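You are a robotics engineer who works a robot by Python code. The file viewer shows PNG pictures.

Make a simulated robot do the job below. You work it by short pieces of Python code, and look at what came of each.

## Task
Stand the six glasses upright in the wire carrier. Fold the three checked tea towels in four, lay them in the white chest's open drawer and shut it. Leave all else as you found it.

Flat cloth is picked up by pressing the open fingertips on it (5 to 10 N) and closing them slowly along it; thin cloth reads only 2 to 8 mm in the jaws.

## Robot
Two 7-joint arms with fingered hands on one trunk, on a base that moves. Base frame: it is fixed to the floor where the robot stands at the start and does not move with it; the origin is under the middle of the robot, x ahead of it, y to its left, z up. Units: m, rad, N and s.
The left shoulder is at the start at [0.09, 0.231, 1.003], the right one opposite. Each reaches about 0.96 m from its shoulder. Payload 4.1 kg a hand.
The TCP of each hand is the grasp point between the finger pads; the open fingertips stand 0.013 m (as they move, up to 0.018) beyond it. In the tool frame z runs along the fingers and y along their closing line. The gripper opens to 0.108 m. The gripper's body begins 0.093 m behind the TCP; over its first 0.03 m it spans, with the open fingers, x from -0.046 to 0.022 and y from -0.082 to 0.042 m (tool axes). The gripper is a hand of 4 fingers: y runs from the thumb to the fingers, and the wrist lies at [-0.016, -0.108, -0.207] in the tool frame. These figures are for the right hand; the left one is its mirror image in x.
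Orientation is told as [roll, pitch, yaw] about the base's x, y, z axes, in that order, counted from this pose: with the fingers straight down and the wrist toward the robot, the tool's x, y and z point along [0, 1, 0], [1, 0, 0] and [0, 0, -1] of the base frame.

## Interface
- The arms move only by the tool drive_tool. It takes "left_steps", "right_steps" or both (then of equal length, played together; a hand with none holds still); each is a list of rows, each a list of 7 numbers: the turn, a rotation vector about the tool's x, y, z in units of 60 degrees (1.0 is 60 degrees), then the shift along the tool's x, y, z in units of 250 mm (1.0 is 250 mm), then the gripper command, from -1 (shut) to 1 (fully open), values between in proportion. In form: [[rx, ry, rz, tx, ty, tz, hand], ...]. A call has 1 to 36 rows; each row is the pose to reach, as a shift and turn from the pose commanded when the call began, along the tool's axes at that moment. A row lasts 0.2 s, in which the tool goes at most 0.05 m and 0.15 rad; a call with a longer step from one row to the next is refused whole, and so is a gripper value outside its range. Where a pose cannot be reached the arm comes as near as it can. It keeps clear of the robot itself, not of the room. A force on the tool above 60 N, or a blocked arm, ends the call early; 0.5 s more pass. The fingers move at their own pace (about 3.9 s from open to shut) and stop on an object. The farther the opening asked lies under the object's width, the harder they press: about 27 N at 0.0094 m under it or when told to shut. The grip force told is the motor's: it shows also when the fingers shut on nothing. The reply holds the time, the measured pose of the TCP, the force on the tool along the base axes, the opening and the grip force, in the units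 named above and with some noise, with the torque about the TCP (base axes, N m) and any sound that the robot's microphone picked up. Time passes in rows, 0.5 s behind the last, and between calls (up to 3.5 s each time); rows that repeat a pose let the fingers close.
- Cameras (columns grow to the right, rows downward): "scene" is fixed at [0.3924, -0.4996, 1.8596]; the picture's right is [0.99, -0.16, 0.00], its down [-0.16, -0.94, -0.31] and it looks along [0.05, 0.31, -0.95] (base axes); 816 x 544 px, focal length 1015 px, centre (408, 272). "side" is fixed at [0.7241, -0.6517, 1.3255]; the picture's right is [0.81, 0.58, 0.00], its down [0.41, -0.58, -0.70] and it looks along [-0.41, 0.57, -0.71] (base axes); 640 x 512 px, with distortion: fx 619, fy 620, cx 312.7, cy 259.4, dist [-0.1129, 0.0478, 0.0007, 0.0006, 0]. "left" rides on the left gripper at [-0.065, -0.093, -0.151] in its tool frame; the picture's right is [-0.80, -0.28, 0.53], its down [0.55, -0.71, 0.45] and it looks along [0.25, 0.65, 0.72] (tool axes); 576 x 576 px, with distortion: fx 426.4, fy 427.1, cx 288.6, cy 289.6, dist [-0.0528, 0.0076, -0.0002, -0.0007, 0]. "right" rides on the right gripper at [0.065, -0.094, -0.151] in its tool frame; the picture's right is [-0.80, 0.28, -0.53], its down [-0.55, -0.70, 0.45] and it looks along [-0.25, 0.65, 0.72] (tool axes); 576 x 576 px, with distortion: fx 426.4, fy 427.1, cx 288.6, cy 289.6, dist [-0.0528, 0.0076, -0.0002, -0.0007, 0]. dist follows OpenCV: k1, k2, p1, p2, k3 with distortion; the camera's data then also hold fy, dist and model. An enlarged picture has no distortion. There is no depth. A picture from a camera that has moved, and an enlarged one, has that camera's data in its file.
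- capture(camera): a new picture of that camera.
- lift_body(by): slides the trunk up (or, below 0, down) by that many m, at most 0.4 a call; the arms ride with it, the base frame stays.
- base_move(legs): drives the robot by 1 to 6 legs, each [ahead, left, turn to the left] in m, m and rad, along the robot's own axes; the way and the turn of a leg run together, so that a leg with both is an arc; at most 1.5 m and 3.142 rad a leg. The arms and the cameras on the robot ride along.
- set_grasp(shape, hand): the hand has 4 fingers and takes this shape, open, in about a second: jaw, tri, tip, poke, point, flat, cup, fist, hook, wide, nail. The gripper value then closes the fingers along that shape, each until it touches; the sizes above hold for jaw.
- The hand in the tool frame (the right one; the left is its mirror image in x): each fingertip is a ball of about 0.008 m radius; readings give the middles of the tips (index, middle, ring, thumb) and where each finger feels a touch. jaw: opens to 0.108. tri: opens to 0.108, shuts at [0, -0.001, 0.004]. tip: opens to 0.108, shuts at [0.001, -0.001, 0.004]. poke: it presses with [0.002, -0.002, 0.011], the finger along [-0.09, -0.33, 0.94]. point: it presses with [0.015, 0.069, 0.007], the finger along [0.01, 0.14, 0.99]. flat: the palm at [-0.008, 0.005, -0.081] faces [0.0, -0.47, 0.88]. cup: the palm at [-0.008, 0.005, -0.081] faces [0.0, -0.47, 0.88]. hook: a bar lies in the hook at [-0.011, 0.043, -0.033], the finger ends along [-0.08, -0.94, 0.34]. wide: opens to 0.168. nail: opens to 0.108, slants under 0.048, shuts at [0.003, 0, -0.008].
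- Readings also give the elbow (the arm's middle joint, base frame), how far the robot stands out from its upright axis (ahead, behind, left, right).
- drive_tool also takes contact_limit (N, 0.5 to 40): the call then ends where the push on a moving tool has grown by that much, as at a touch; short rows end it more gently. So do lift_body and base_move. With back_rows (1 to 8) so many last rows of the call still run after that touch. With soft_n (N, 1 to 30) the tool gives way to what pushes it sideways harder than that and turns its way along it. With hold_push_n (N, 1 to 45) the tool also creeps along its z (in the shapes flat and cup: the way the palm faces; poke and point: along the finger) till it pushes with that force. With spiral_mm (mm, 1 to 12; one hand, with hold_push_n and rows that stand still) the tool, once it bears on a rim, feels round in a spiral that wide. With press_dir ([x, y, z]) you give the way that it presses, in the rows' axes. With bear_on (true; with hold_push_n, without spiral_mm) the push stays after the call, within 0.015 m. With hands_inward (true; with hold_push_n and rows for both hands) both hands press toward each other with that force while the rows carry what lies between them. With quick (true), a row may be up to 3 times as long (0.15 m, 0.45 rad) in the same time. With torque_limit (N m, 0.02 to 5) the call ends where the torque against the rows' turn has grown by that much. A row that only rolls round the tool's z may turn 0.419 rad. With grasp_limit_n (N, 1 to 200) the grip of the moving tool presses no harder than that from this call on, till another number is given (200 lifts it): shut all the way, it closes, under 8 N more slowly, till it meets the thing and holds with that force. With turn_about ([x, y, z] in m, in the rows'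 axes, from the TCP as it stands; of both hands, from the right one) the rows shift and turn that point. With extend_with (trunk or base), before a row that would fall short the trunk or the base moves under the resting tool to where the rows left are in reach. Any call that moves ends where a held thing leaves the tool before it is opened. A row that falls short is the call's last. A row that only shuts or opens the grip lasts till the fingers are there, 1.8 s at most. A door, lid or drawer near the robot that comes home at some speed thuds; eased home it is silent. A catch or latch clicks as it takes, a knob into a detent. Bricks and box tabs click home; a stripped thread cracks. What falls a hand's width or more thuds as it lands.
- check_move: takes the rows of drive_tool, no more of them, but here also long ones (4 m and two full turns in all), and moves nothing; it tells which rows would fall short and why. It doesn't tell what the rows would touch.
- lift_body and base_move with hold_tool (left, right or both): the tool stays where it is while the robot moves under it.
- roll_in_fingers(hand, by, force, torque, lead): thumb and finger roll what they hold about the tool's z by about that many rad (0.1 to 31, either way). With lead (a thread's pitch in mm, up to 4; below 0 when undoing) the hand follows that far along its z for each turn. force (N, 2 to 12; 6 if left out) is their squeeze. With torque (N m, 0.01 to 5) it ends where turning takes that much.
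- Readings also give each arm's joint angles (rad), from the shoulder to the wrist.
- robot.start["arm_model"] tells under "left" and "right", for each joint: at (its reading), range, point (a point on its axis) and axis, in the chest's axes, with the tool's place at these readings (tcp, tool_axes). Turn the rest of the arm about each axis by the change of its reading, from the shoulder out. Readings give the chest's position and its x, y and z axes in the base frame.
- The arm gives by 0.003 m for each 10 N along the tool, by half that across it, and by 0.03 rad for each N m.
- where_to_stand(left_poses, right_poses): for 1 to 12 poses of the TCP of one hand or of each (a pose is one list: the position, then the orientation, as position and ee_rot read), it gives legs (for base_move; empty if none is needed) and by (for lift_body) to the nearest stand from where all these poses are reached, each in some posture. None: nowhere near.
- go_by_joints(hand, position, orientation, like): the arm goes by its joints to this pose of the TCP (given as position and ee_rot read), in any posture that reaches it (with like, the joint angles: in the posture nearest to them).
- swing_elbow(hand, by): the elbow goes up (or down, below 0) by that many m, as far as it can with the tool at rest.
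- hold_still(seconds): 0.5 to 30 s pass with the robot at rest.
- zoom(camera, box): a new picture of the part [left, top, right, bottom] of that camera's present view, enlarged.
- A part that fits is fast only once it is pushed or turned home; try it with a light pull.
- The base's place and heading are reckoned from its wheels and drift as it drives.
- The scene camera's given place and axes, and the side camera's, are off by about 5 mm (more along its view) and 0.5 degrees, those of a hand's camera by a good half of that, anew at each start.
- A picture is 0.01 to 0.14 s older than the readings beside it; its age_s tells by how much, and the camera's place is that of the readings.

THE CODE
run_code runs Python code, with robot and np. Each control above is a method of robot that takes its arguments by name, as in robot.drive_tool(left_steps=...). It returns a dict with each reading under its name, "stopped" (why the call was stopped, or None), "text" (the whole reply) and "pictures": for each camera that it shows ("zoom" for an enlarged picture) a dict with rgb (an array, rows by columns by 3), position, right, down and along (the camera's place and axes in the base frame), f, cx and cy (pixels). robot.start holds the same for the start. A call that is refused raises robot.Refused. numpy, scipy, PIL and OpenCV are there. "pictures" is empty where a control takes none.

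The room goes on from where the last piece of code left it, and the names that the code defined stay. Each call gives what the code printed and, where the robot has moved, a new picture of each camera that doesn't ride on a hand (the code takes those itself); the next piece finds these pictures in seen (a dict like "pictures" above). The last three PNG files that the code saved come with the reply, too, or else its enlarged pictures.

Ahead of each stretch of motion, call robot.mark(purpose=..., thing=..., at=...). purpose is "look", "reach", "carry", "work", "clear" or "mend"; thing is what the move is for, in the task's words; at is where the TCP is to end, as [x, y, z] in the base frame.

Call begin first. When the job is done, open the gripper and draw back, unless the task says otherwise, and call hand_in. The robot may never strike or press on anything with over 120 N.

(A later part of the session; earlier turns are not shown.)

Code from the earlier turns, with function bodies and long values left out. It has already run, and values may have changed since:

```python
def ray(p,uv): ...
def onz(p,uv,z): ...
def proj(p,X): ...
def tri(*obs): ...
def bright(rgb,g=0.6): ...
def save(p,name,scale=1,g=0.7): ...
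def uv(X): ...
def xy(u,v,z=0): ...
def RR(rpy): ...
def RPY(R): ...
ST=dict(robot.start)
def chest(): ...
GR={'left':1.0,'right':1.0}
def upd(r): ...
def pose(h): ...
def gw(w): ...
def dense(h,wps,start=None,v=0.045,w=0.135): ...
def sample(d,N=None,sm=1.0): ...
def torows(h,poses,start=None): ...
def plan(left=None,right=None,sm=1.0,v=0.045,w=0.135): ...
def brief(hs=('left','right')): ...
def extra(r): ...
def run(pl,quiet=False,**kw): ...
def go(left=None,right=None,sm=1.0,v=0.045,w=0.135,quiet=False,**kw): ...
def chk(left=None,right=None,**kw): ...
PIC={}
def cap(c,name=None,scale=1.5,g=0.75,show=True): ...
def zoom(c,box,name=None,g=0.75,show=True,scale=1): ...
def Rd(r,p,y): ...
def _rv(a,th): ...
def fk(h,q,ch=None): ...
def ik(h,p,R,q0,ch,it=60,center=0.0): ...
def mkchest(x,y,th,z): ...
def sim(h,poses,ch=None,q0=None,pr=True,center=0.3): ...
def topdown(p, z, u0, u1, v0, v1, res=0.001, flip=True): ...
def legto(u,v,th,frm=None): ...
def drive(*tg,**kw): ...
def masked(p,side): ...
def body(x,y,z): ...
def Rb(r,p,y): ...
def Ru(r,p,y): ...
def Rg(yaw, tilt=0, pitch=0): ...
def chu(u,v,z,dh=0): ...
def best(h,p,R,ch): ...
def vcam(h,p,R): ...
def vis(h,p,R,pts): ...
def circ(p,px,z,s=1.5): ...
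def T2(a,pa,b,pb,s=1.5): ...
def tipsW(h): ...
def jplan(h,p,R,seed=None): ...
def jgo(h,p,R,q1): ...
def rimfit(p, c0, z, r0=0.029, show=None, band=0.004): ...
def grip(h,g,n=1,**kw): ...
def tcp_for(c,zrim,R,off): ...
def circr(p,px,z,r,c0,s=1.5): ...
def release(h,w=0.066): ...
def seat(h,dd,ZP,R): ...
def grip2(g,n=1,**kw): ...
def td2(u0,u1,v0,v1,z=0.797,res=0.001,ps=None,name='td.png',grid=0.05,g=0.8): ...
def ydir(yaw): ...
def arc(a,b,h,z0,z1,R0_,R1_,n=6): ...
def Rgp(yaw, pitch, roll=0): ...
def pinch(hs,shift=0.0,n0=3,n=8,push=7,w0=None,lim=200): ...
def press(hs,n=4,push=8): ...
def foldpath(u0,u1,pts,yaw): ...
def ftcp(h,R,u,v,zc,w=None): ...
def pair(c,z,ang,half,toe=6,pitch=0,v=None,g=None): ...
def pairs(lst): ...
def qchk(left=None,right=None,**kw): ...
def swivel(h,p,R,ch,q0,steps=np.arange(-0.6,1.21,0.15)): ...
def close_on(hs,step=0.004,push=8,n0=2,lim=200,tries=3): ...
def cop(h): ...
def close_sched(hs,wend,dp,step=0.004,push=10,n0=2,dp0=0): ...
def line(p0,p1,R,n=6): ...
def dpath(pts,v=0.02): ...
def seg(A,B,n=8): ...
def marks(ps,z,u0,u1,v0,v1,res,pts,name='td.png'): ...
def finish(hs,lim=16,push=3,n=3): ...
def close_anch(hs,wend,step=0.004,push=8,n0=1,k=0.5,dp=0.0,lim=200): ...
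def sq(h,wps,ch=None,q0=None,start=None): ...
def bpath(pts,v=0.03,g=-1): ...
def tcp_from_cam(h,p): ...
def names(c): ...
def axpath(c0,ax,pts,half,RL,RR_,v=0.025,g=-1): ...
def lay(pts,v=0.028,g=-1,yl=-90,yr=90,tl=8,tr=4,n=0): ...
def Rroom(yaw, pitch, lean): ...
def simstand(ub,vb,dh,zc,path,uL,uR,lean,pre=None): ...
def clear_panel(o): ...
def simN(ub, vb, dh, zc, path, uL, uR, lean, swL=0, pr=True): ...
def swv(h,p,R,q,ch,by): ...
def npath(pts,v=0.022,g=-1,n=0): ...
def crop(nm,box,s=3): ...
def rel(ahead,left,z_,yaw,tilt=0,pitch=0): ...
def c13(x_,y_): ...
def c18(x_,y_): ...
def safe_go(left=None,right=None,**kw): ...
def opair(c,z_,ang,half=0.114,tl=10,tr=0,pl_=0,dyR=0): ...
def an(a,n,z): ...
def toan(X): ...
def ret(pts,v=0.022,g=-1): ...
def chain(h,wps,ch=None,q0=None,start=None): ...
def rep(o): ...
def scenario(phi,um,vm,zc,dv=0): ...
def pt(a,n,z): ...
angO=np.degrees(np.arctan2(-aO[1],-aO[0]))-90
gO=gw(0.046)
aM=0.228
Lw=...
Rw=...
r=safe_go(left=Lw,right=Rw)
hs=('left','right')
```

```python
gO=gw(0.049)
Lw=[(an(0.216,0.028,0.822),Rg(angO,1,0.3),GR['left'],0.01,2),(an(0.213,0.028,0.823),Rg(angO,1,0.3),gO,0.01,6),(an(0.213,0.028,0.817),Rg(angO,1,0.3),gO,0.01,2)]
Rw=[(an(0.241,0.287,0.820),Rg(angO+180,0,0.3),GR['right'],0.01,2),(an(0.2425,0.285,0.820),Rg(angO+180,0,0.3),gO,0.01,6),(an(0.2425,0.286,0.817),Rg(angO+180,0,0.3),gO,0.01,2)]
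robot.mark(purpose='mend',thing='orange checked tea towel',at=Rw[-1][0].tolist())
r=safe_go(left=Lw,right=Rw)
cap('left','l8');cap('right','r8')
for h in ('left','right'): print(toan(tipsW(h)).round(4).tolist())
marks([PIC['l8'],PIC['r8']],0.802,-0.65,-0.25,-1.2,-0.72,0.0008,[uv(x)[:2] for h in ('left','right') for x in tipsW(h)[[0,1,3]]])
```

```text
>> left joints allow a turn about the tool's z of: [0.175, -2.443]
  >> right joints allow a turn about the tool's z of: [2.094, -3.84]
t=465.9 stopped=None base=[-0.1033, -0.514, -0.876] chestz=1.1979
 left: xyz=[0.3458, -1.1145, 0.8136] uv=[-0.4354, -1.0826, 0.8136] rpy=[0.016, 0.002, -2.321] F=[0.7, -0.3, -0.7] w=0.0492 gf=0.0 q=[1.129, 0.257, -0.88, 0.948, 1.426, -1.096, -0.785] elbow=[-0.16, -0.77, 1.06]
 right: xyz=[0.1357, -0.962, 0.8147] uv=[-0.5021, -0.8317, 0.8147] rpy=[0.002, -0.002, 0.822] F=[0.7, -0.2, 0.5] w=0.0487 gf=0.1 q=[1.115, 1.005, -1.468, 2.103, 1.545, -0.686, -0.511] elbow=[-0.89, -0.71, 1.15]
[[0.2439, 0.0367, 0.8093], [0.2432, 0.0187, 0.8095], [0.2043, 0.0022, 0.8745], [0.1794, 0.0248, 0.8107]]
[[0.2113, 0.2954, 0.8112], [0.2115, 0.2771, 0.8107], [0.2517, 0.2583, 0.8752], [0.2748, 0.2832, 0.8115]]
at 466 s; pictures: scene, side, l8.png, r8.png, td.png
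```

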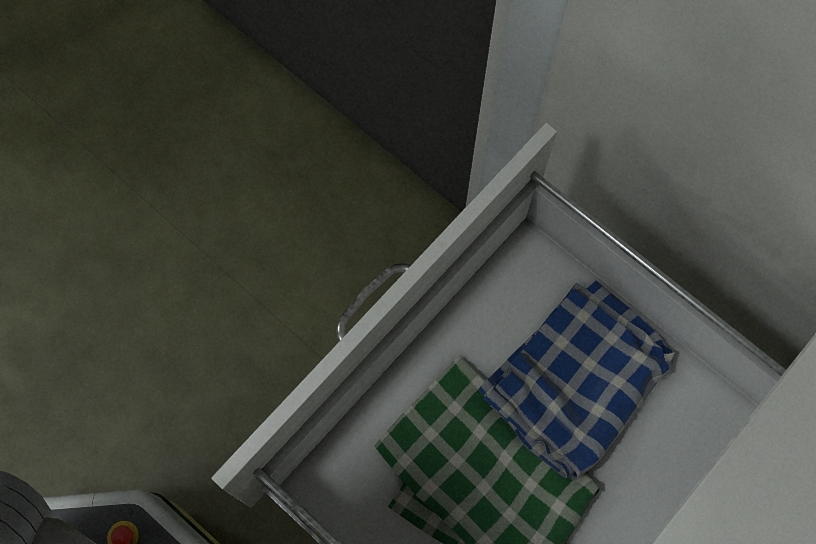

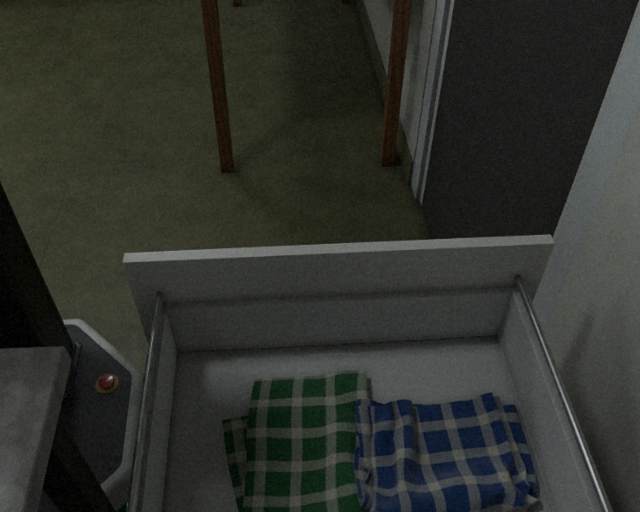

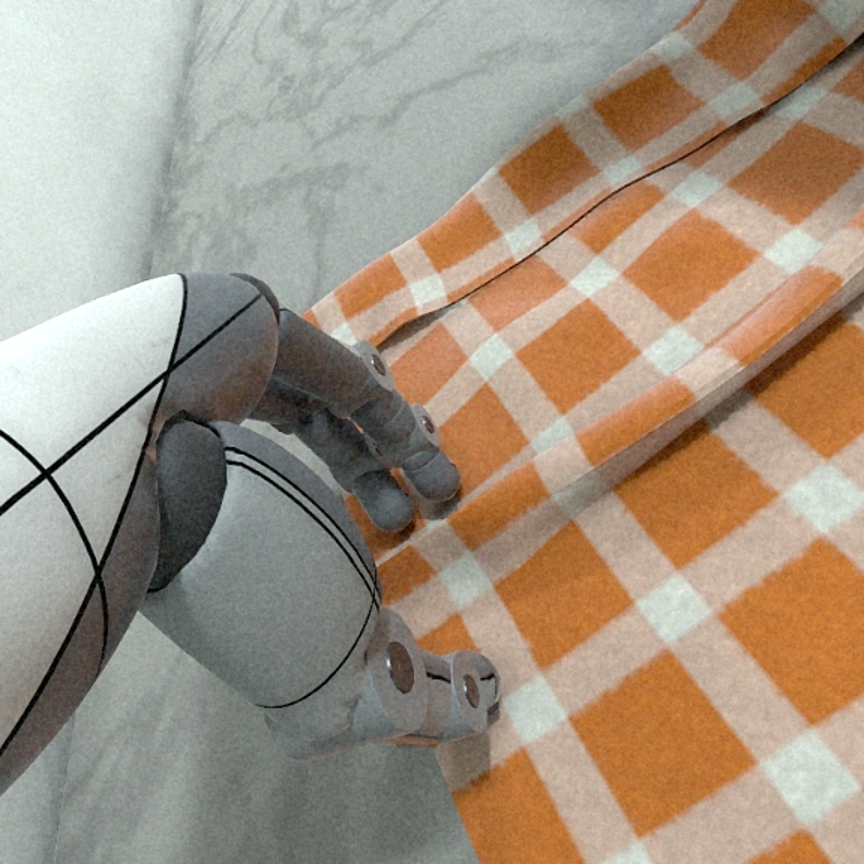

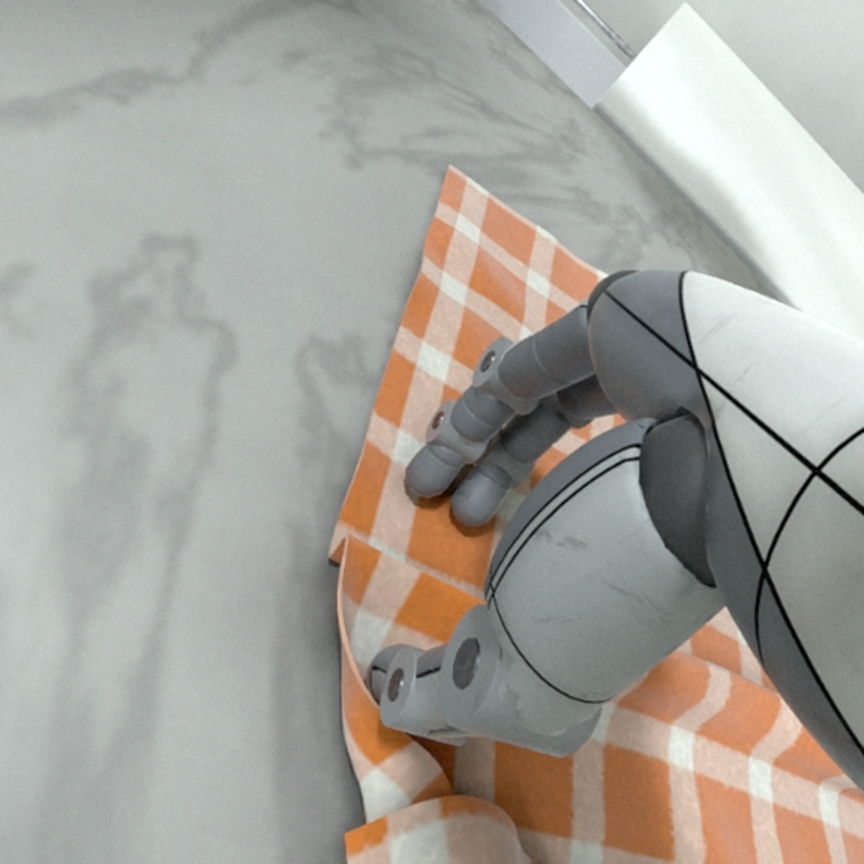

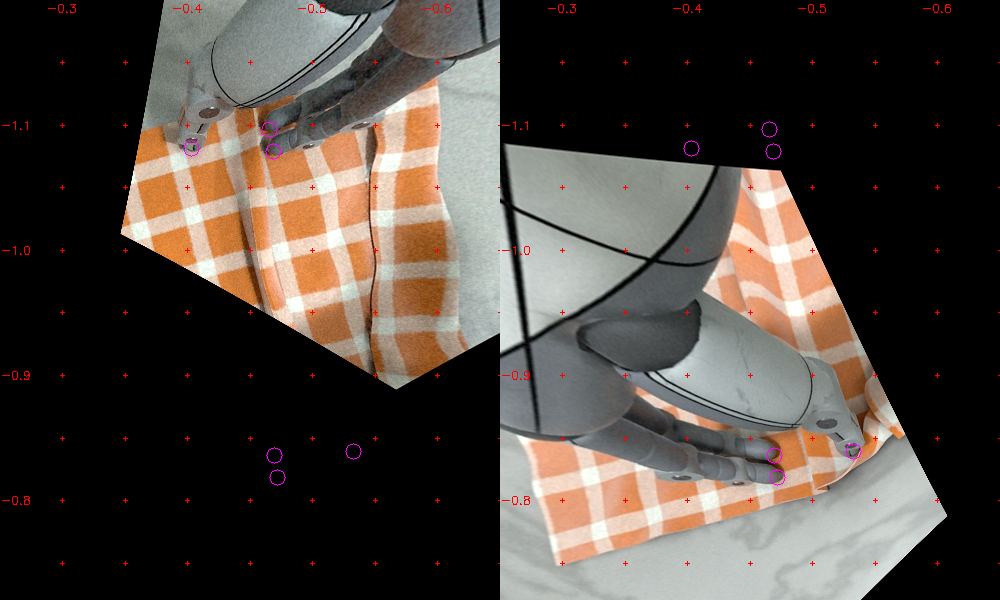

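```python
robot.mark(purpose='reach',thing='orange checked tea towel',at=an(0.25,0.287,0.812).tolist())
press(hs,3,6)
close_anch(hs,0.025,push=6,k=0.45)
zoom('left',(220,280,400,460),'zl');zoom('right',(180,290,380,490),'zr')
for h in hs: print(toan(tipsW(h)).round(4).tolist())
```

```text
>> left_mean force: [0.74, 0.01, 5.24]
  >> right_mean force: [0.42, -0.01, 4.29]
  >> left joints allow a turn about the tool's z of: [0.175, -2.443]
  >> right joints allow a turn about the tool's z of: [2.094, -3.84]
t=467.1 stopped=None base=[-0.1034, -0.514, -0.876] chestz=1.198
 left: xyz=[0.3455, -1.1148, 0.8133] uv=[-0.4358, -1.0827, 0.8133] rpy=[0.017, -0.005, -2.321] F=[0.8, 0.6, 6.5] w=0.0487 gf=0.1 q=[1.131, 0.25, -0.876, 0.93, 1.433, -1.093, -0.801] elbow=[-0.16, -0.78, 1.06]
 right: xyz=[0.1357, -0.9609, 0.8137] uv=[-0.5014, -0.8309, 0.8137] rpy=[0.0, -0.004, 0.822] F=[0.1, 0.6, 7.6] w=0.0468 gf=0.0 q=[1.112, 1.002, -1.468, 2.098, 1.543, -0.684, -0.515] elbow=[-0.89, -0.71, 1.15]
[[-0.4682, -1.0789, 0.8095], [-0.4667, -1.0955, 0.8091], [-0.4247, -1.1071, 0.8742], [-0.4021, -1.0812, 0.8103]]
[[-0.4717, -0.8184, 0.809], [-0.4689, -0.835, 0.8098], [-0.5063, -0.859, 0.8743], [-0.5339, -0.8385, 0.8102]]
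  >> left joints allow a turn about the tool's z of: [0.175, -2.443]
  >> right joints allow a turn about the tool's z of: [2.094, -3.84]
t=469.0 stopped=None base=[-0.1033, -0.514, -0.876] chestz=1.198
 left: xyz=[0.3519, -1.1077, 0.8124] uv=[-0.4264, -1.0812, 0.8124] rpy=[0.019, -0.007, -2.323] F=[-0.6, -2.0, 6.8] w=0.023 gf=2.2 q=[1.115, 0.272, -0.871, 0.962, 1.429, -1.098, -0.799] elbow=[-0.15, -0.77, 1.06]
 right: xyz=[0.1298, -0.9683, 0.8133] uv=[-0.5106, -0.8329, 0.8133] rpy=[0.0, -0.002, 0.822] F=[0.0, 3.2, 11.9] w=0.0235 gf=0.0 q=[1.107, 1.018, -1.463, 2.093, 1.567, -0.688, -0.548] elbow=[-0.9, -0.71, 1.15]
left (array([-0.028, -0.012]), np.float64(6.8)) [[-0.0092, 0.0171, 0.0029], [0.0096, 0.0187, 0.0033], [0.027, -0.0064, -0.063], [-0.0012, -0.011, 0.0023]]
right (array([-0.014, -0.032]), np.float64(11.9)) [[0.0095, 0.018, 0.0043], [-0.0099, 0.0199, 0.003], [-0.0272, -0.0085, -0.0606], [-0.0006, -0.0171, 0.0019]]
[[0.2196, 0.0373, 0.8094], [0.2212, 0.0185, 0.8094], [0.1957, 0.0023, 0.8759], [0.1915, 0.0292, 0.81]]
[[0.2337, 0.2952, 0.809], [0.2318, 0.2758, 0.8103], [0.2603, 0.2584, 0.8739], [0.2688, 0.285, 0.8114]]
at 470 s; pictures: scene, side, zl.png, zr.png
```

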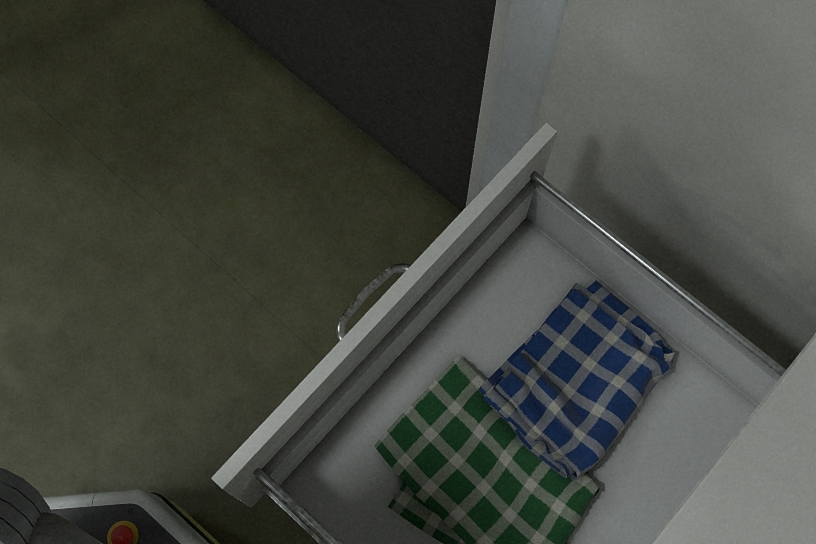

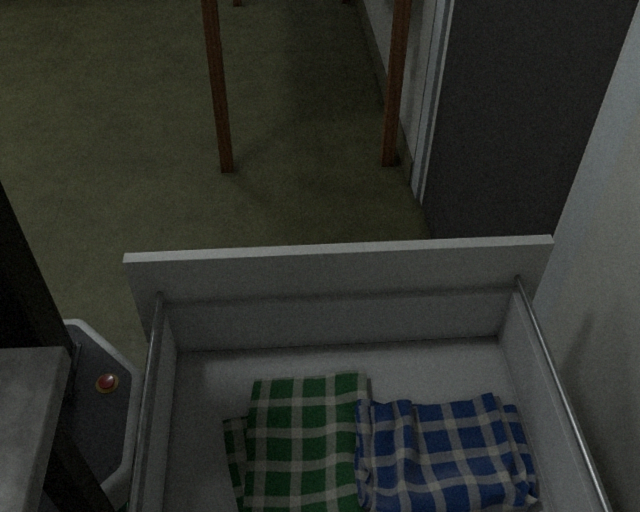

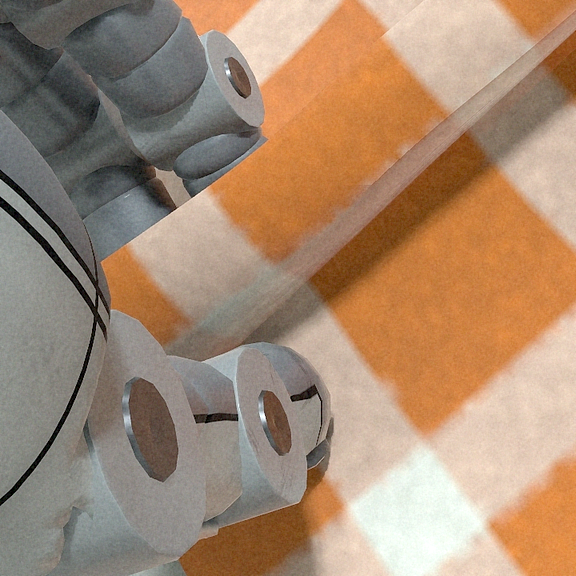

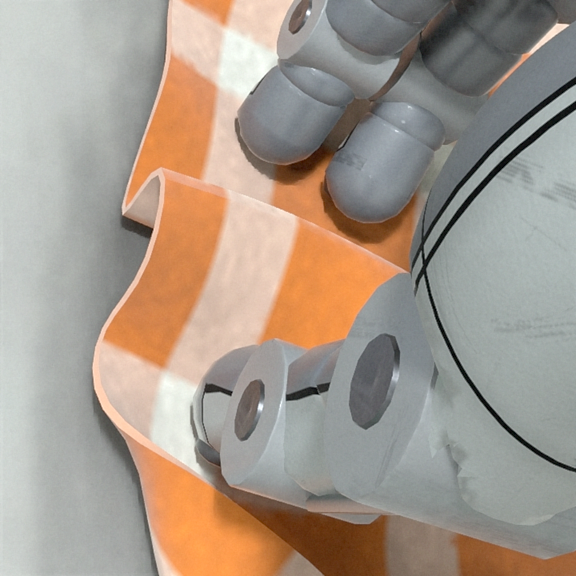

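```python
close_anch(hs,0.014,push=4,k={'left':0.2,'right':0.5},lim=14)
zoom('left',(220,280,400,460),'zl');zoom('right',(180,290,380,490),'zr')
for h in hs: print(toan(tipsW(h)).round(4).tolist())
```

```text
>> left joints allow a turn about the tool's z of: [0.175, -2.618]
  >> right joints allow a turn about the tool's z of: [2.094, -3.84]
t=471.4 stopped=None base=[-0.1033, -0.514, -0.876] chestz=1.1978
 left: xyz=[0.3546, -1.105, 0.8123] uv=[-0.4226, -1.0808, 0.8123] rpy=[0.017, -0.003, -2.321] F=[-0.4, -1.1, 1.3] w=0.0146 gf=9.0 q=[1.108, 0.284, -0.873, 0.984, 1.426, -1.101, -0.787] elbow=[-0.15, -0.77, 1.06]
 right: xyz=[0.1258, -0.9725, 0.8127] uv=[-0.5164, -0.8336, 0.8127] rpy=[0.003, -0.004, 0.822] F=[1.6, 1.5, 5.3] w=0.0113 gf=3.5 q=[1.103, 1.031, -1.457, 2.094, 1.585, -0.688, -0.567] elbow=[-0.9, -0.7, 1.15]
left (array([ 0.034, -0.2  ]), np.float64(1.3)) [[-0.0093, 0.0119, 0.0032], [0.0099, 0.0115, 0.0022], [0.0269, -0.0076, -0.065], [-0.0026, -0.0046, -0.0009]]
right (array([ 0.011, -0.036]), np.float64(5.3)) [[0.0091, 0.0091, 0.0036], [-0.0092, 0.0101, 0.0027], [-0.027, -0.0055, -0.0703], [0.0027, -0.0065, -0.0003]]
[[0.2105, 0.0372, 0.809], [0.2102, 0.018, 0.8103], [0.1909, 0.0022, 0.8777], [0.194, 0.0306, 0.8131]]
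[[0.2484, 0.2948, 0.8092], [0.2474, 0.2765, 0.81], [0.2633, 0.2585, 0.8829], [0.264, 0.2884, 0.813]]
at 471 s; pictures: scene, side, zl.png, zr.png
```

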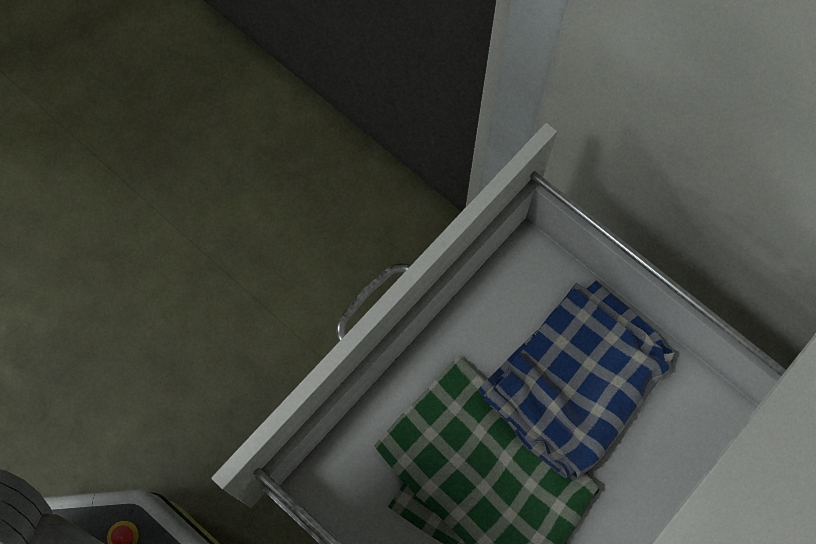

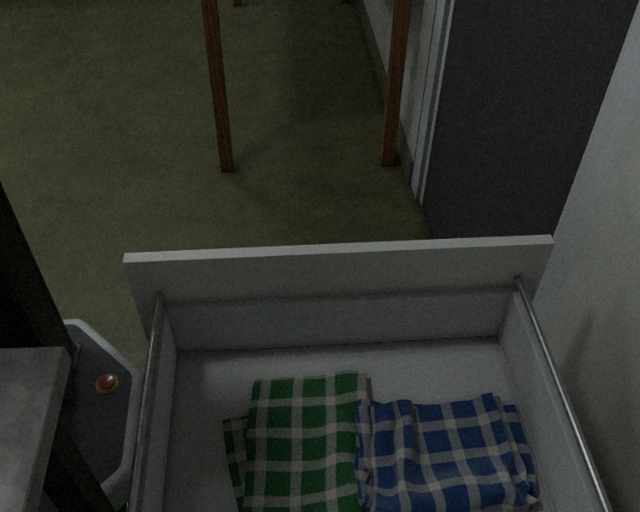

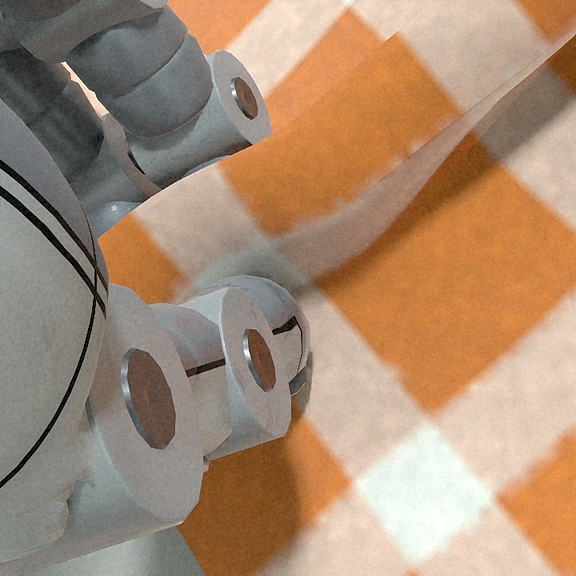

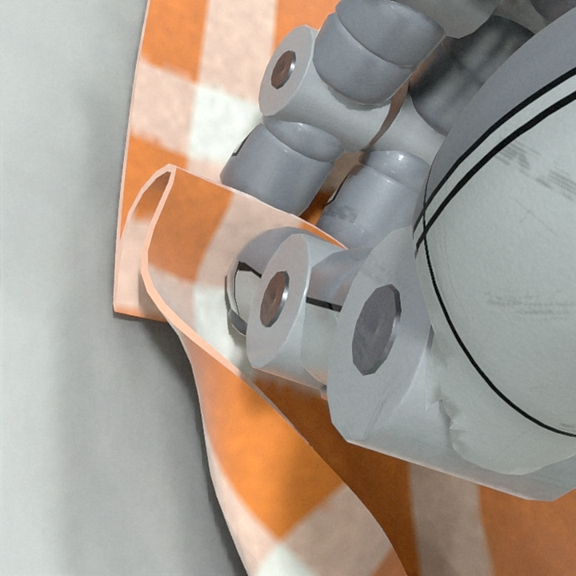

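```python
finish(hs,lim=15,push=0,n=2)
def op2(a,z_,p=0,dn=0,sep=0.257,tl=5,tr=2,da=0):
    return (an(a-da,0.157+dn-sep/2,z_),Rg(angO,tl,p)),(an(a+da,0.157+dn+sep/2,z_),Rg(angO+180,tr,-p))
seq=[op2(0.23,0.84,da=0.015,tl=2,tr=0),op2(0.24,0.92,da=0.0,tl=4,tr=1),op2(0.30,1.08,tl=6,dn=-0.005)]
Lw=[(*s_[0],-1,0.025) for s_ in seq];Rw=[(*s_[1],-1,0.025) for s_ in seq]
P=plan(Lw,Rw);O={h:sim(h,P[h],center=0) for h in P}
robot.mark(purpose='work',thing='orange checked tea towel',at=Lw[-1][0].tolist())
r=safe_go(left=Lw,right=Rw)
cap('left','l9');cap('right','r9')
```

```text
>> left_mean force: [-0.34, -1.04, 2.07]
  >> right_mean force: [0.21, 0.55, 5.8]
  >> left joints allow a turn about the tool's z of: [0.175, -2.618]
  >> right joints allow a turn about the tool's z of: [2.094, -3.84]
t=472.6 stopped=None base=[-0.1033, -0.514, -0.876] chestz=1.1979
 left: xyz=[0.3545, -1.1048, 0.8127] uv=[-0.4225, -1.0806, 0.8127] rpy=[0.017, -0.003, -2.321] F=[-0.4, -1.0, 2.4] w=0.0096 gf=15.3 q=[1.108, 0.284, -0.871, 0.983, 1.426, -1.103, -0.787] elbow=[-0.15, -0.77, 1.06]
 right: xyz=[0.1257, -0.9727, 0.8134] uv=[-0.5166, -0.8337, 0.8134] rpy=[0.002, -0.002, 0.822] F=[-0.5, 0.0, 6.0] w=0.0048 gf=14.9 q=[1.103, 1.031, -1.457, 2.094, 1.585, -0.689, -0.567] elbow=[-0.9, -0.7, 1.15]
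[[-0.0099, 0.0109, 0.003], [0.0089, 0.0088, 0.0022], [0.0273, -0.004, -0.0714], [-0.0026, -0.0046, -0.0009]]
[[0.0091, 0.0071, 0.0039], [-0.0095, 0.0088, 0.003], [-0.0271, -0.0056, -0.0699], [0.001, -0.0071, 0.002]]
left maxerr 0.0000 minmargin 0.62 endmargin 0.62 q [ 1.53  0.21 -0.8   0.91  1.46 -1.29 -0.56] elbow uv [-0.22 -0.81  1.21] max u elbow -0.15
right maxerr 0.0000 minmargin 0.32 endmargin 0.40 q [ 1.45  1.28 -1.14  2.11  2.2  -1.08 -0.62] elbow uv [-0.93 -0.67  1.29] max u elbow -0.90
  >> left joints allow a turn about the tool's z of: [0.175, -1.571]
  >> right joints allow a turn about the tool's z of: [1.047, -2.793]
t=475.8 stopped=None base=[-0.1033, -0.514, -0.876] chestz=1.1975
 left: xyz=[0.2879, -1.1833, 1.0786] uv=[-0.5237, -1.0994, 1.0786] rpy=[0.106, 0.0, -2.321] F=[-0.7, 1.0, -2.7] w=0.005 gf=14.9 q=[1.52, 0.227, -0.799, 0.953, 1.452, -1.293, -0.543] elbow=[-0.22, -0.8, 1.2]
 right: xyz=[0.1001, -1.0066, 1.0777] uv=[-0.5578, -0.8439, 1.0777] rpy=[0.033, -0.004, 0.822] F=[-0.1, 0.0, -1.4] w=0.0022 gf=14.8 q=[1.443, 1.288, -1.134, 2.133, 2.19, -1.075, -0.611] elbow=[-0.93, -0.66, 1.29]
at 477 s; pictures: scene, side, l9.png, r9.png
```

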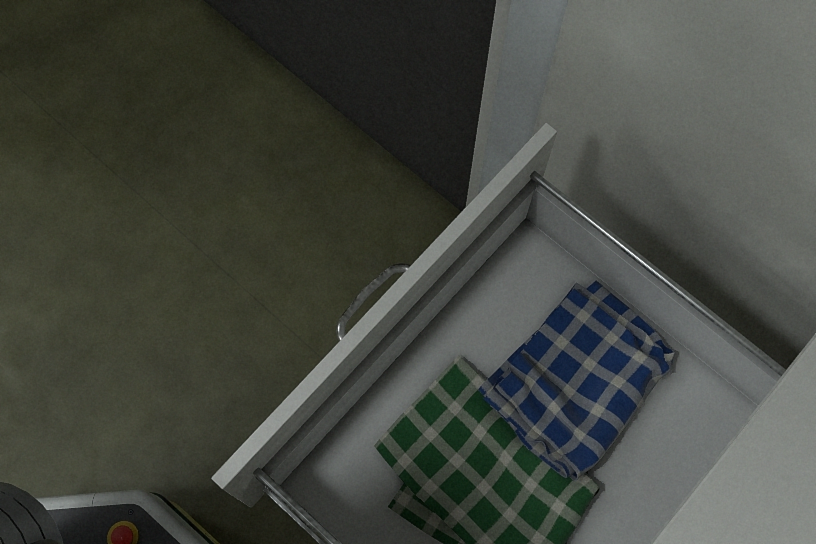

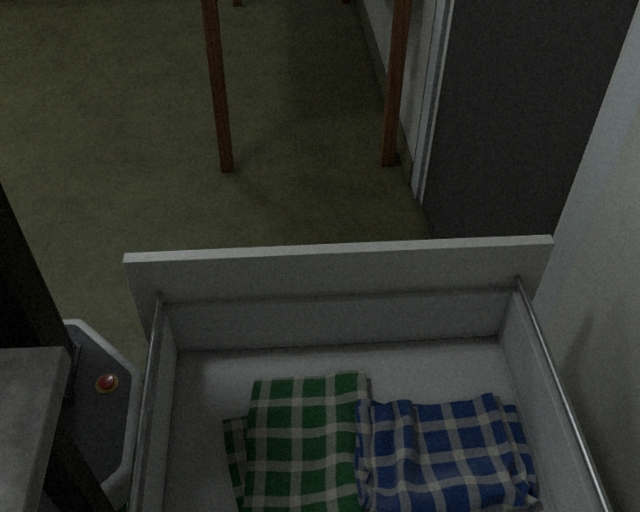

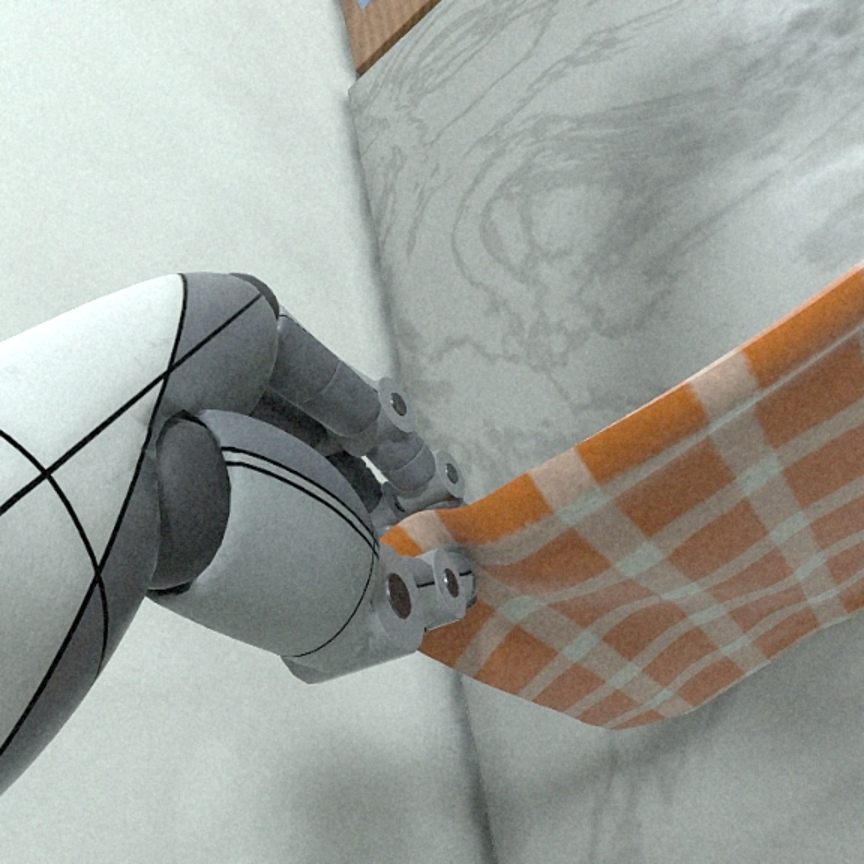

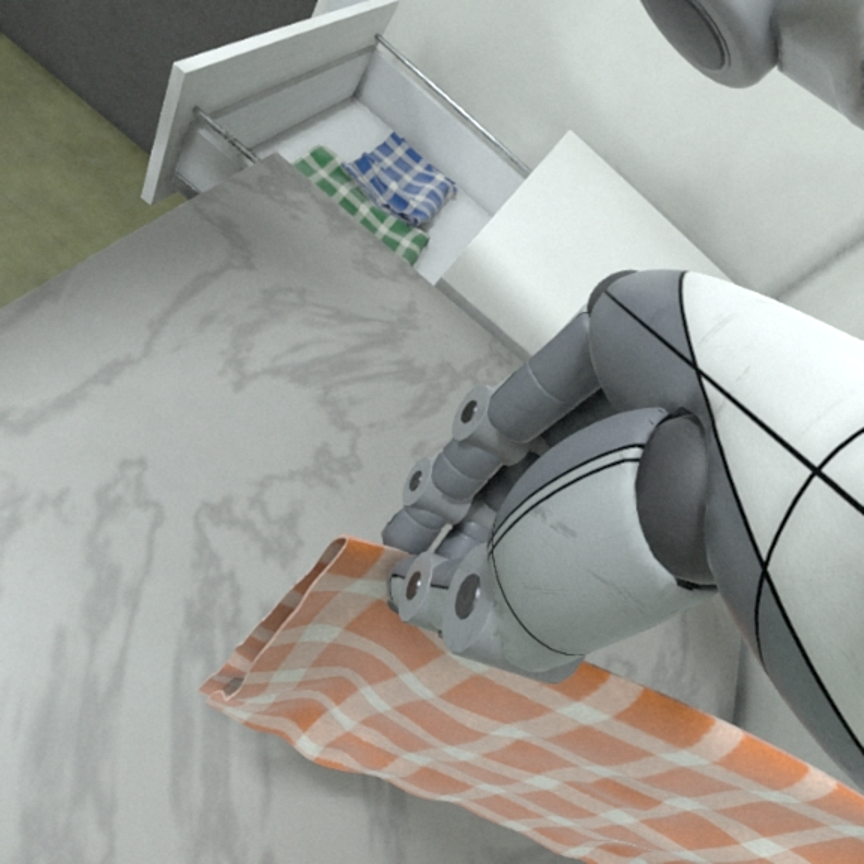

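```python
seq=[op2(0.297,1.045,0,tl=6,dn=-0.005),op2(0.255,1.008,3,dn=-0.004),op2(0.18,0.94,8,dn=-0.002),op2(0.10,0.868,13,tl=3,tr=1),op2(0.05,0.826,16,tl=2,tr=0)]
Lw=[(*s_[0],-1,0.025) for s_ in seq];Rw=[(*s_[1],-1,0.025) for s_ in seq]
P=plan(Lw,Rw);O={h:sim(h,P[h],center=0) for h in P}
robot.mark(purpose='work',thing='orange checked tea towel',at=Lw[-1][0].tolist())
r=safe_go(left=Lw,right=Rw)
cap('left','l10');cap('right','r10')
td2(-0.6,-0.15,-1.2,-0.7,z=0.805,res=0.0008,ps=[PIC['l10'],PIC['r10']])
```

```text
left maxerr 0.0000 minmargin 0.62 endmargin 0.86 q [ 0.86  0.58 -0.61  1.22  1.68 -1.14 -1.06] elbow uv [-0.01 -0.72  1.02] max u elbow -0.01
right maxerr 0.0000 minmargin 0.31 endmargin 0.57 q [ 1.37  0.46 -1.59  1.94  1.26 -0.94  0.11] elbow uv [-0.68 -0.81  1.15] max u elbow -0.68
  >> left joints allow a turn about the tool's z of: [0.698, -1.92]
  >> right joints allow a turn about the tool's z of: [2.618, -3.142]
t=481.8 stopped=None base=[-0.1033, -0.514, -0.876] chestz=1.1956
 left: xyz=[0.4559, -0.9957, 0.8261] uv=[-0.275, -1.06, 0.8261] rpy=[0.035, -0.276, -2.326] F=[-0.8, -0.1, -1.5] w=0.0031 gf=14.6 q=[0.853, 0.581, -0.606, 1.248, 1.662, -1.148, -1.042] elbow=[-0.01, -0.72, 1.01]
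 right: xyz=[0.2675, -0.8222, 0.8244] uv=[-0.3116, -0.8065, 0.8244] rpy=[-0.002, 0.284, 0.815] F=[0.5, 1.6, -1.9] w=0.0022 gf=15.2 q=[1.365, 0.461, -1.583, 1.948, 1.248, -0.953, 0.12] elbow=[-0.69, -0.8, 1.15]
at 482 s; pictures: scene, side, l10.png, r10.png, td.png
```

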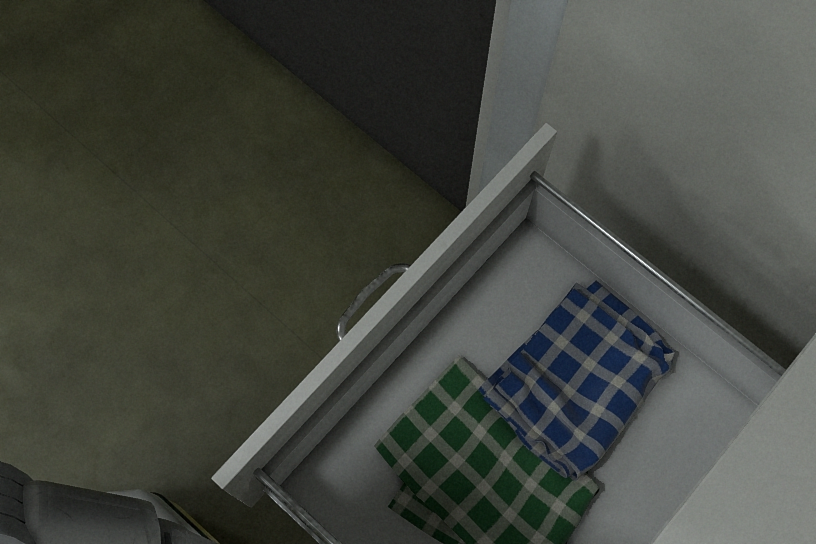

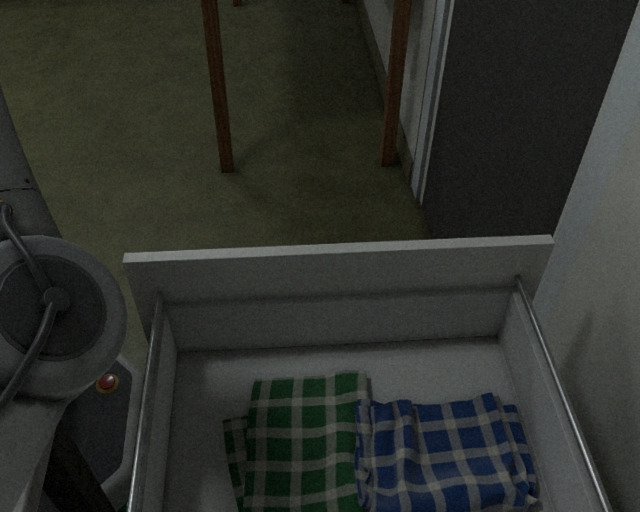

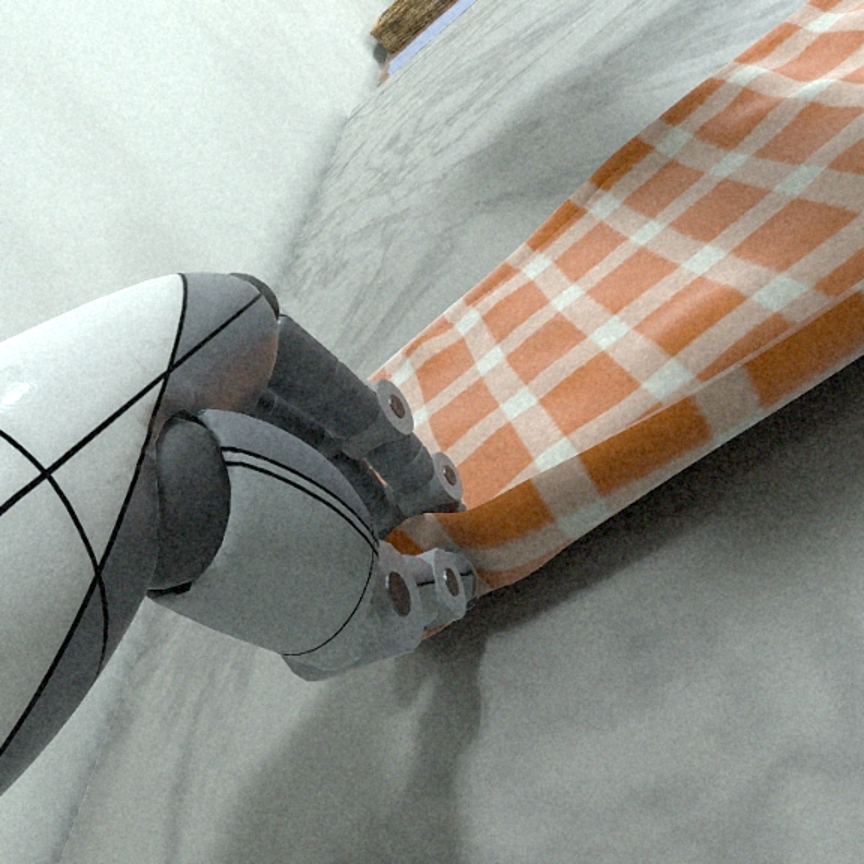

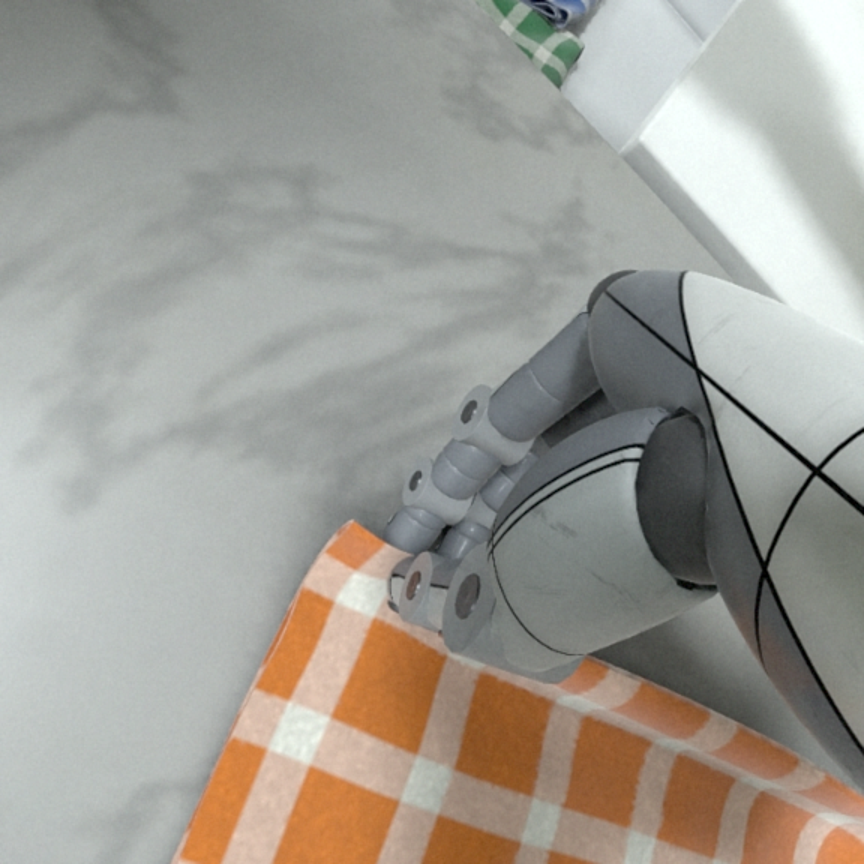

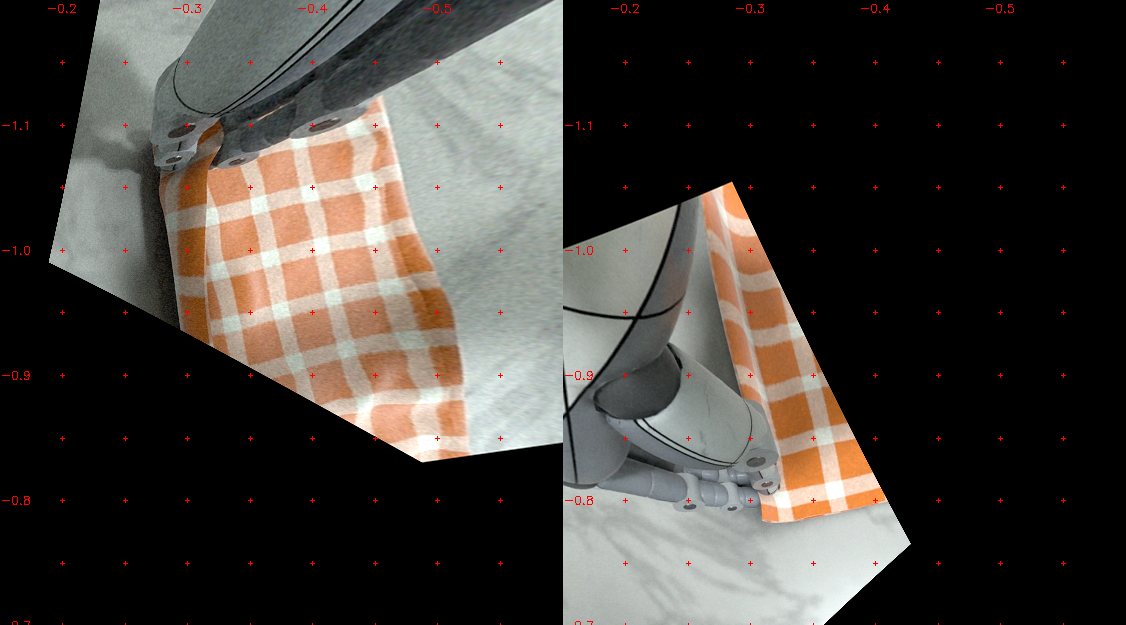

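```python
brief()
zoom('left',(240,100,440,300),'za');zoom('left',(400,0,576,176),'zb')
```

```text
t=481.8 stopped=None base=[-0.1033, -0.514, -0.876] chestz=1.1956
 left: xyz=[0.4559, -0.9957, 0.8261] uv=[-0.275, -1.06, 0.8261] rpy=[0.035, -0.276, -2.326] F=[-0.8, -0.1, -1.5] w=0.0031 gf=14.6 q=[0.853, 0.581, -0.606, 1.248, 1.662, -1.148, -1.042] elbow=[-0.01, -0.72, 1.01]
 right: xyz=[0.2675, -0.8222, 0.8244] uv=[-0.3116, -0.8065, 0.8244] rpy=[-0.002, 0.284, 0.815] F=[0.5, 1.6, -1.9] w=0.0022 gf=15.2 q=[1.365, 0.461, -1.583, 1.948, 1.248, -0.953, 0.12] elbow=[-0.69, -0.8, 1.15]
at 482 s; pictures: za.png, zb.png
```

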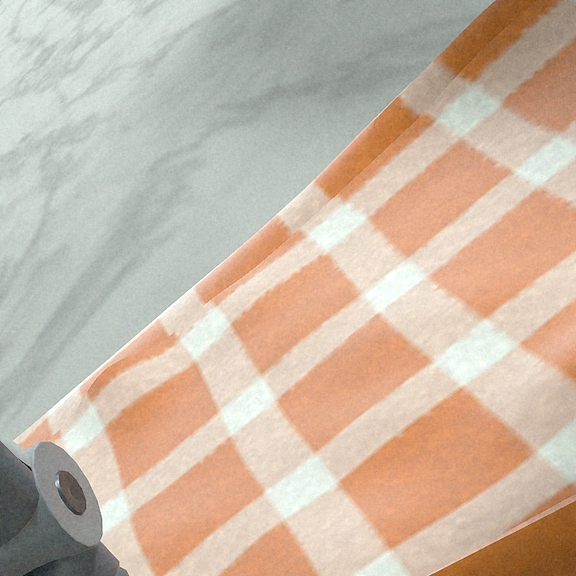

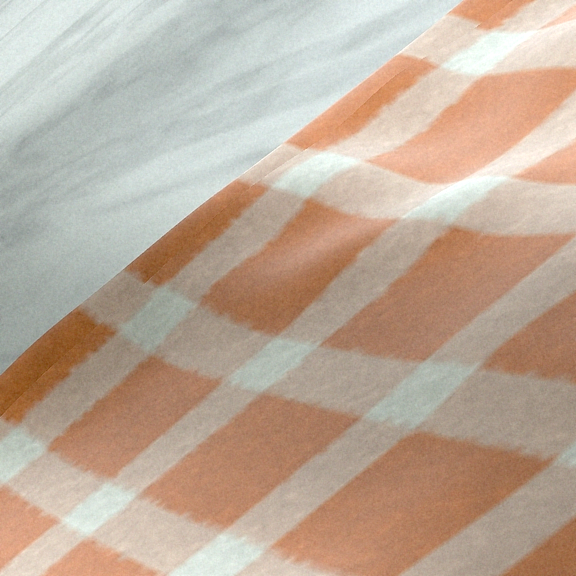

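```python
g1=gw(0.036);g7=gw(0.07);dA=angO+90
s1=op2(0.032,0.826,16,tl=2,tr=0);s2=op2(0.028,0.875,12,tl=2,tr=0)
Lw=[(*s1[0],g1,0.02,7),(*s2[0],g1,0.02,3),(an(0.045,0.06,0.925),Rg(-50,2,5),gw(0.055),0.03,6),(an(0.06,0.157,0.915),Rg(dA-13,0,0.3),g7,0.03,6)]
Rw=[(*s1[1],g1,0.02,7),(*s2[1],g1,0.02,3),(an(0.16,0.26,0.925),Rg(60,0,-4),gw(0.055),0.03,6),(an(0.22,0.157,0.915),Rg(dA+13,0,0.3),g7,0.03,6)]
P=plan(Lw,Rw);O={h:sim(h,P[h],center=0) for h in P}
robot.mark(purpose='clear',thing='orange checked tea towel',at=Lw[-1][0].tolist())
r=safe_go(left=Lw,right=Rw,grasp_limit_n=200)
cap('left','l11');cap('right','r11')
marks([PIC['l11'],PIC['r11']],0.804,-0.62,-0.17,-1.2,-0.7,0.0008,[uv(x)[:2] for h in ('left','right') for x in tipsW(h)[[0,1,3]]])
```

```text
left maxerr 0.0000 minmargin 0.29 endmargin 0.29 q [ 0.73  0.57 -0.82  2.14  0.41 -1.72  1.08] elbow uv [-0.01 -0.68  0.97] max u elbow 0.04
right maxerr 0.0000 minmargin 0.25 endmargin 0.43 q [ 1.14  0.84 -1.32  2.09  0.66 -1.22  1.26] elbow uv [-0.84 -0.75  1.13] max u elbow -0.67
  >> left joints allow a turn about the tool's z of: [4.363, -0.524]
  >> right joints allow a turn about the tool's z of: [0.873, -4.014]
t=486.9 stopped=None base=[-0.1033, -0.514, -0.876] chestz=1.1985
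 left: xyz=[0.3542, -0.915, 0.9153] uv=[-0.3029, -0.9332, 0.9153] rpy=[-0.005, -0.009, -0.981] F=[0.7, -1.8, -0.4] w=0.0718 gf=0.0 q=[0.71, 0.565, -0.81, 2.147, 0.398, -1.716, 1.066] elbow=[-0.01, -0.68, 0.97]
 right: xyz=[0.2455, -1.033, 0.9146] uv=[-0.4617, -0.9561, 0.9146] rpy=[0.007, -0.003, -0.524] F=[-1.0, 1.7, 0.3] w=0.072 gf=0.1 q=[1.131, 0.834, -1.312, 2.087, 0.661, -1.218, 1.264] elbow=[-0.84, -0.74, 1.13]
at 487 s; pictures: scene, side, l11.png, r11.png, td.png
```

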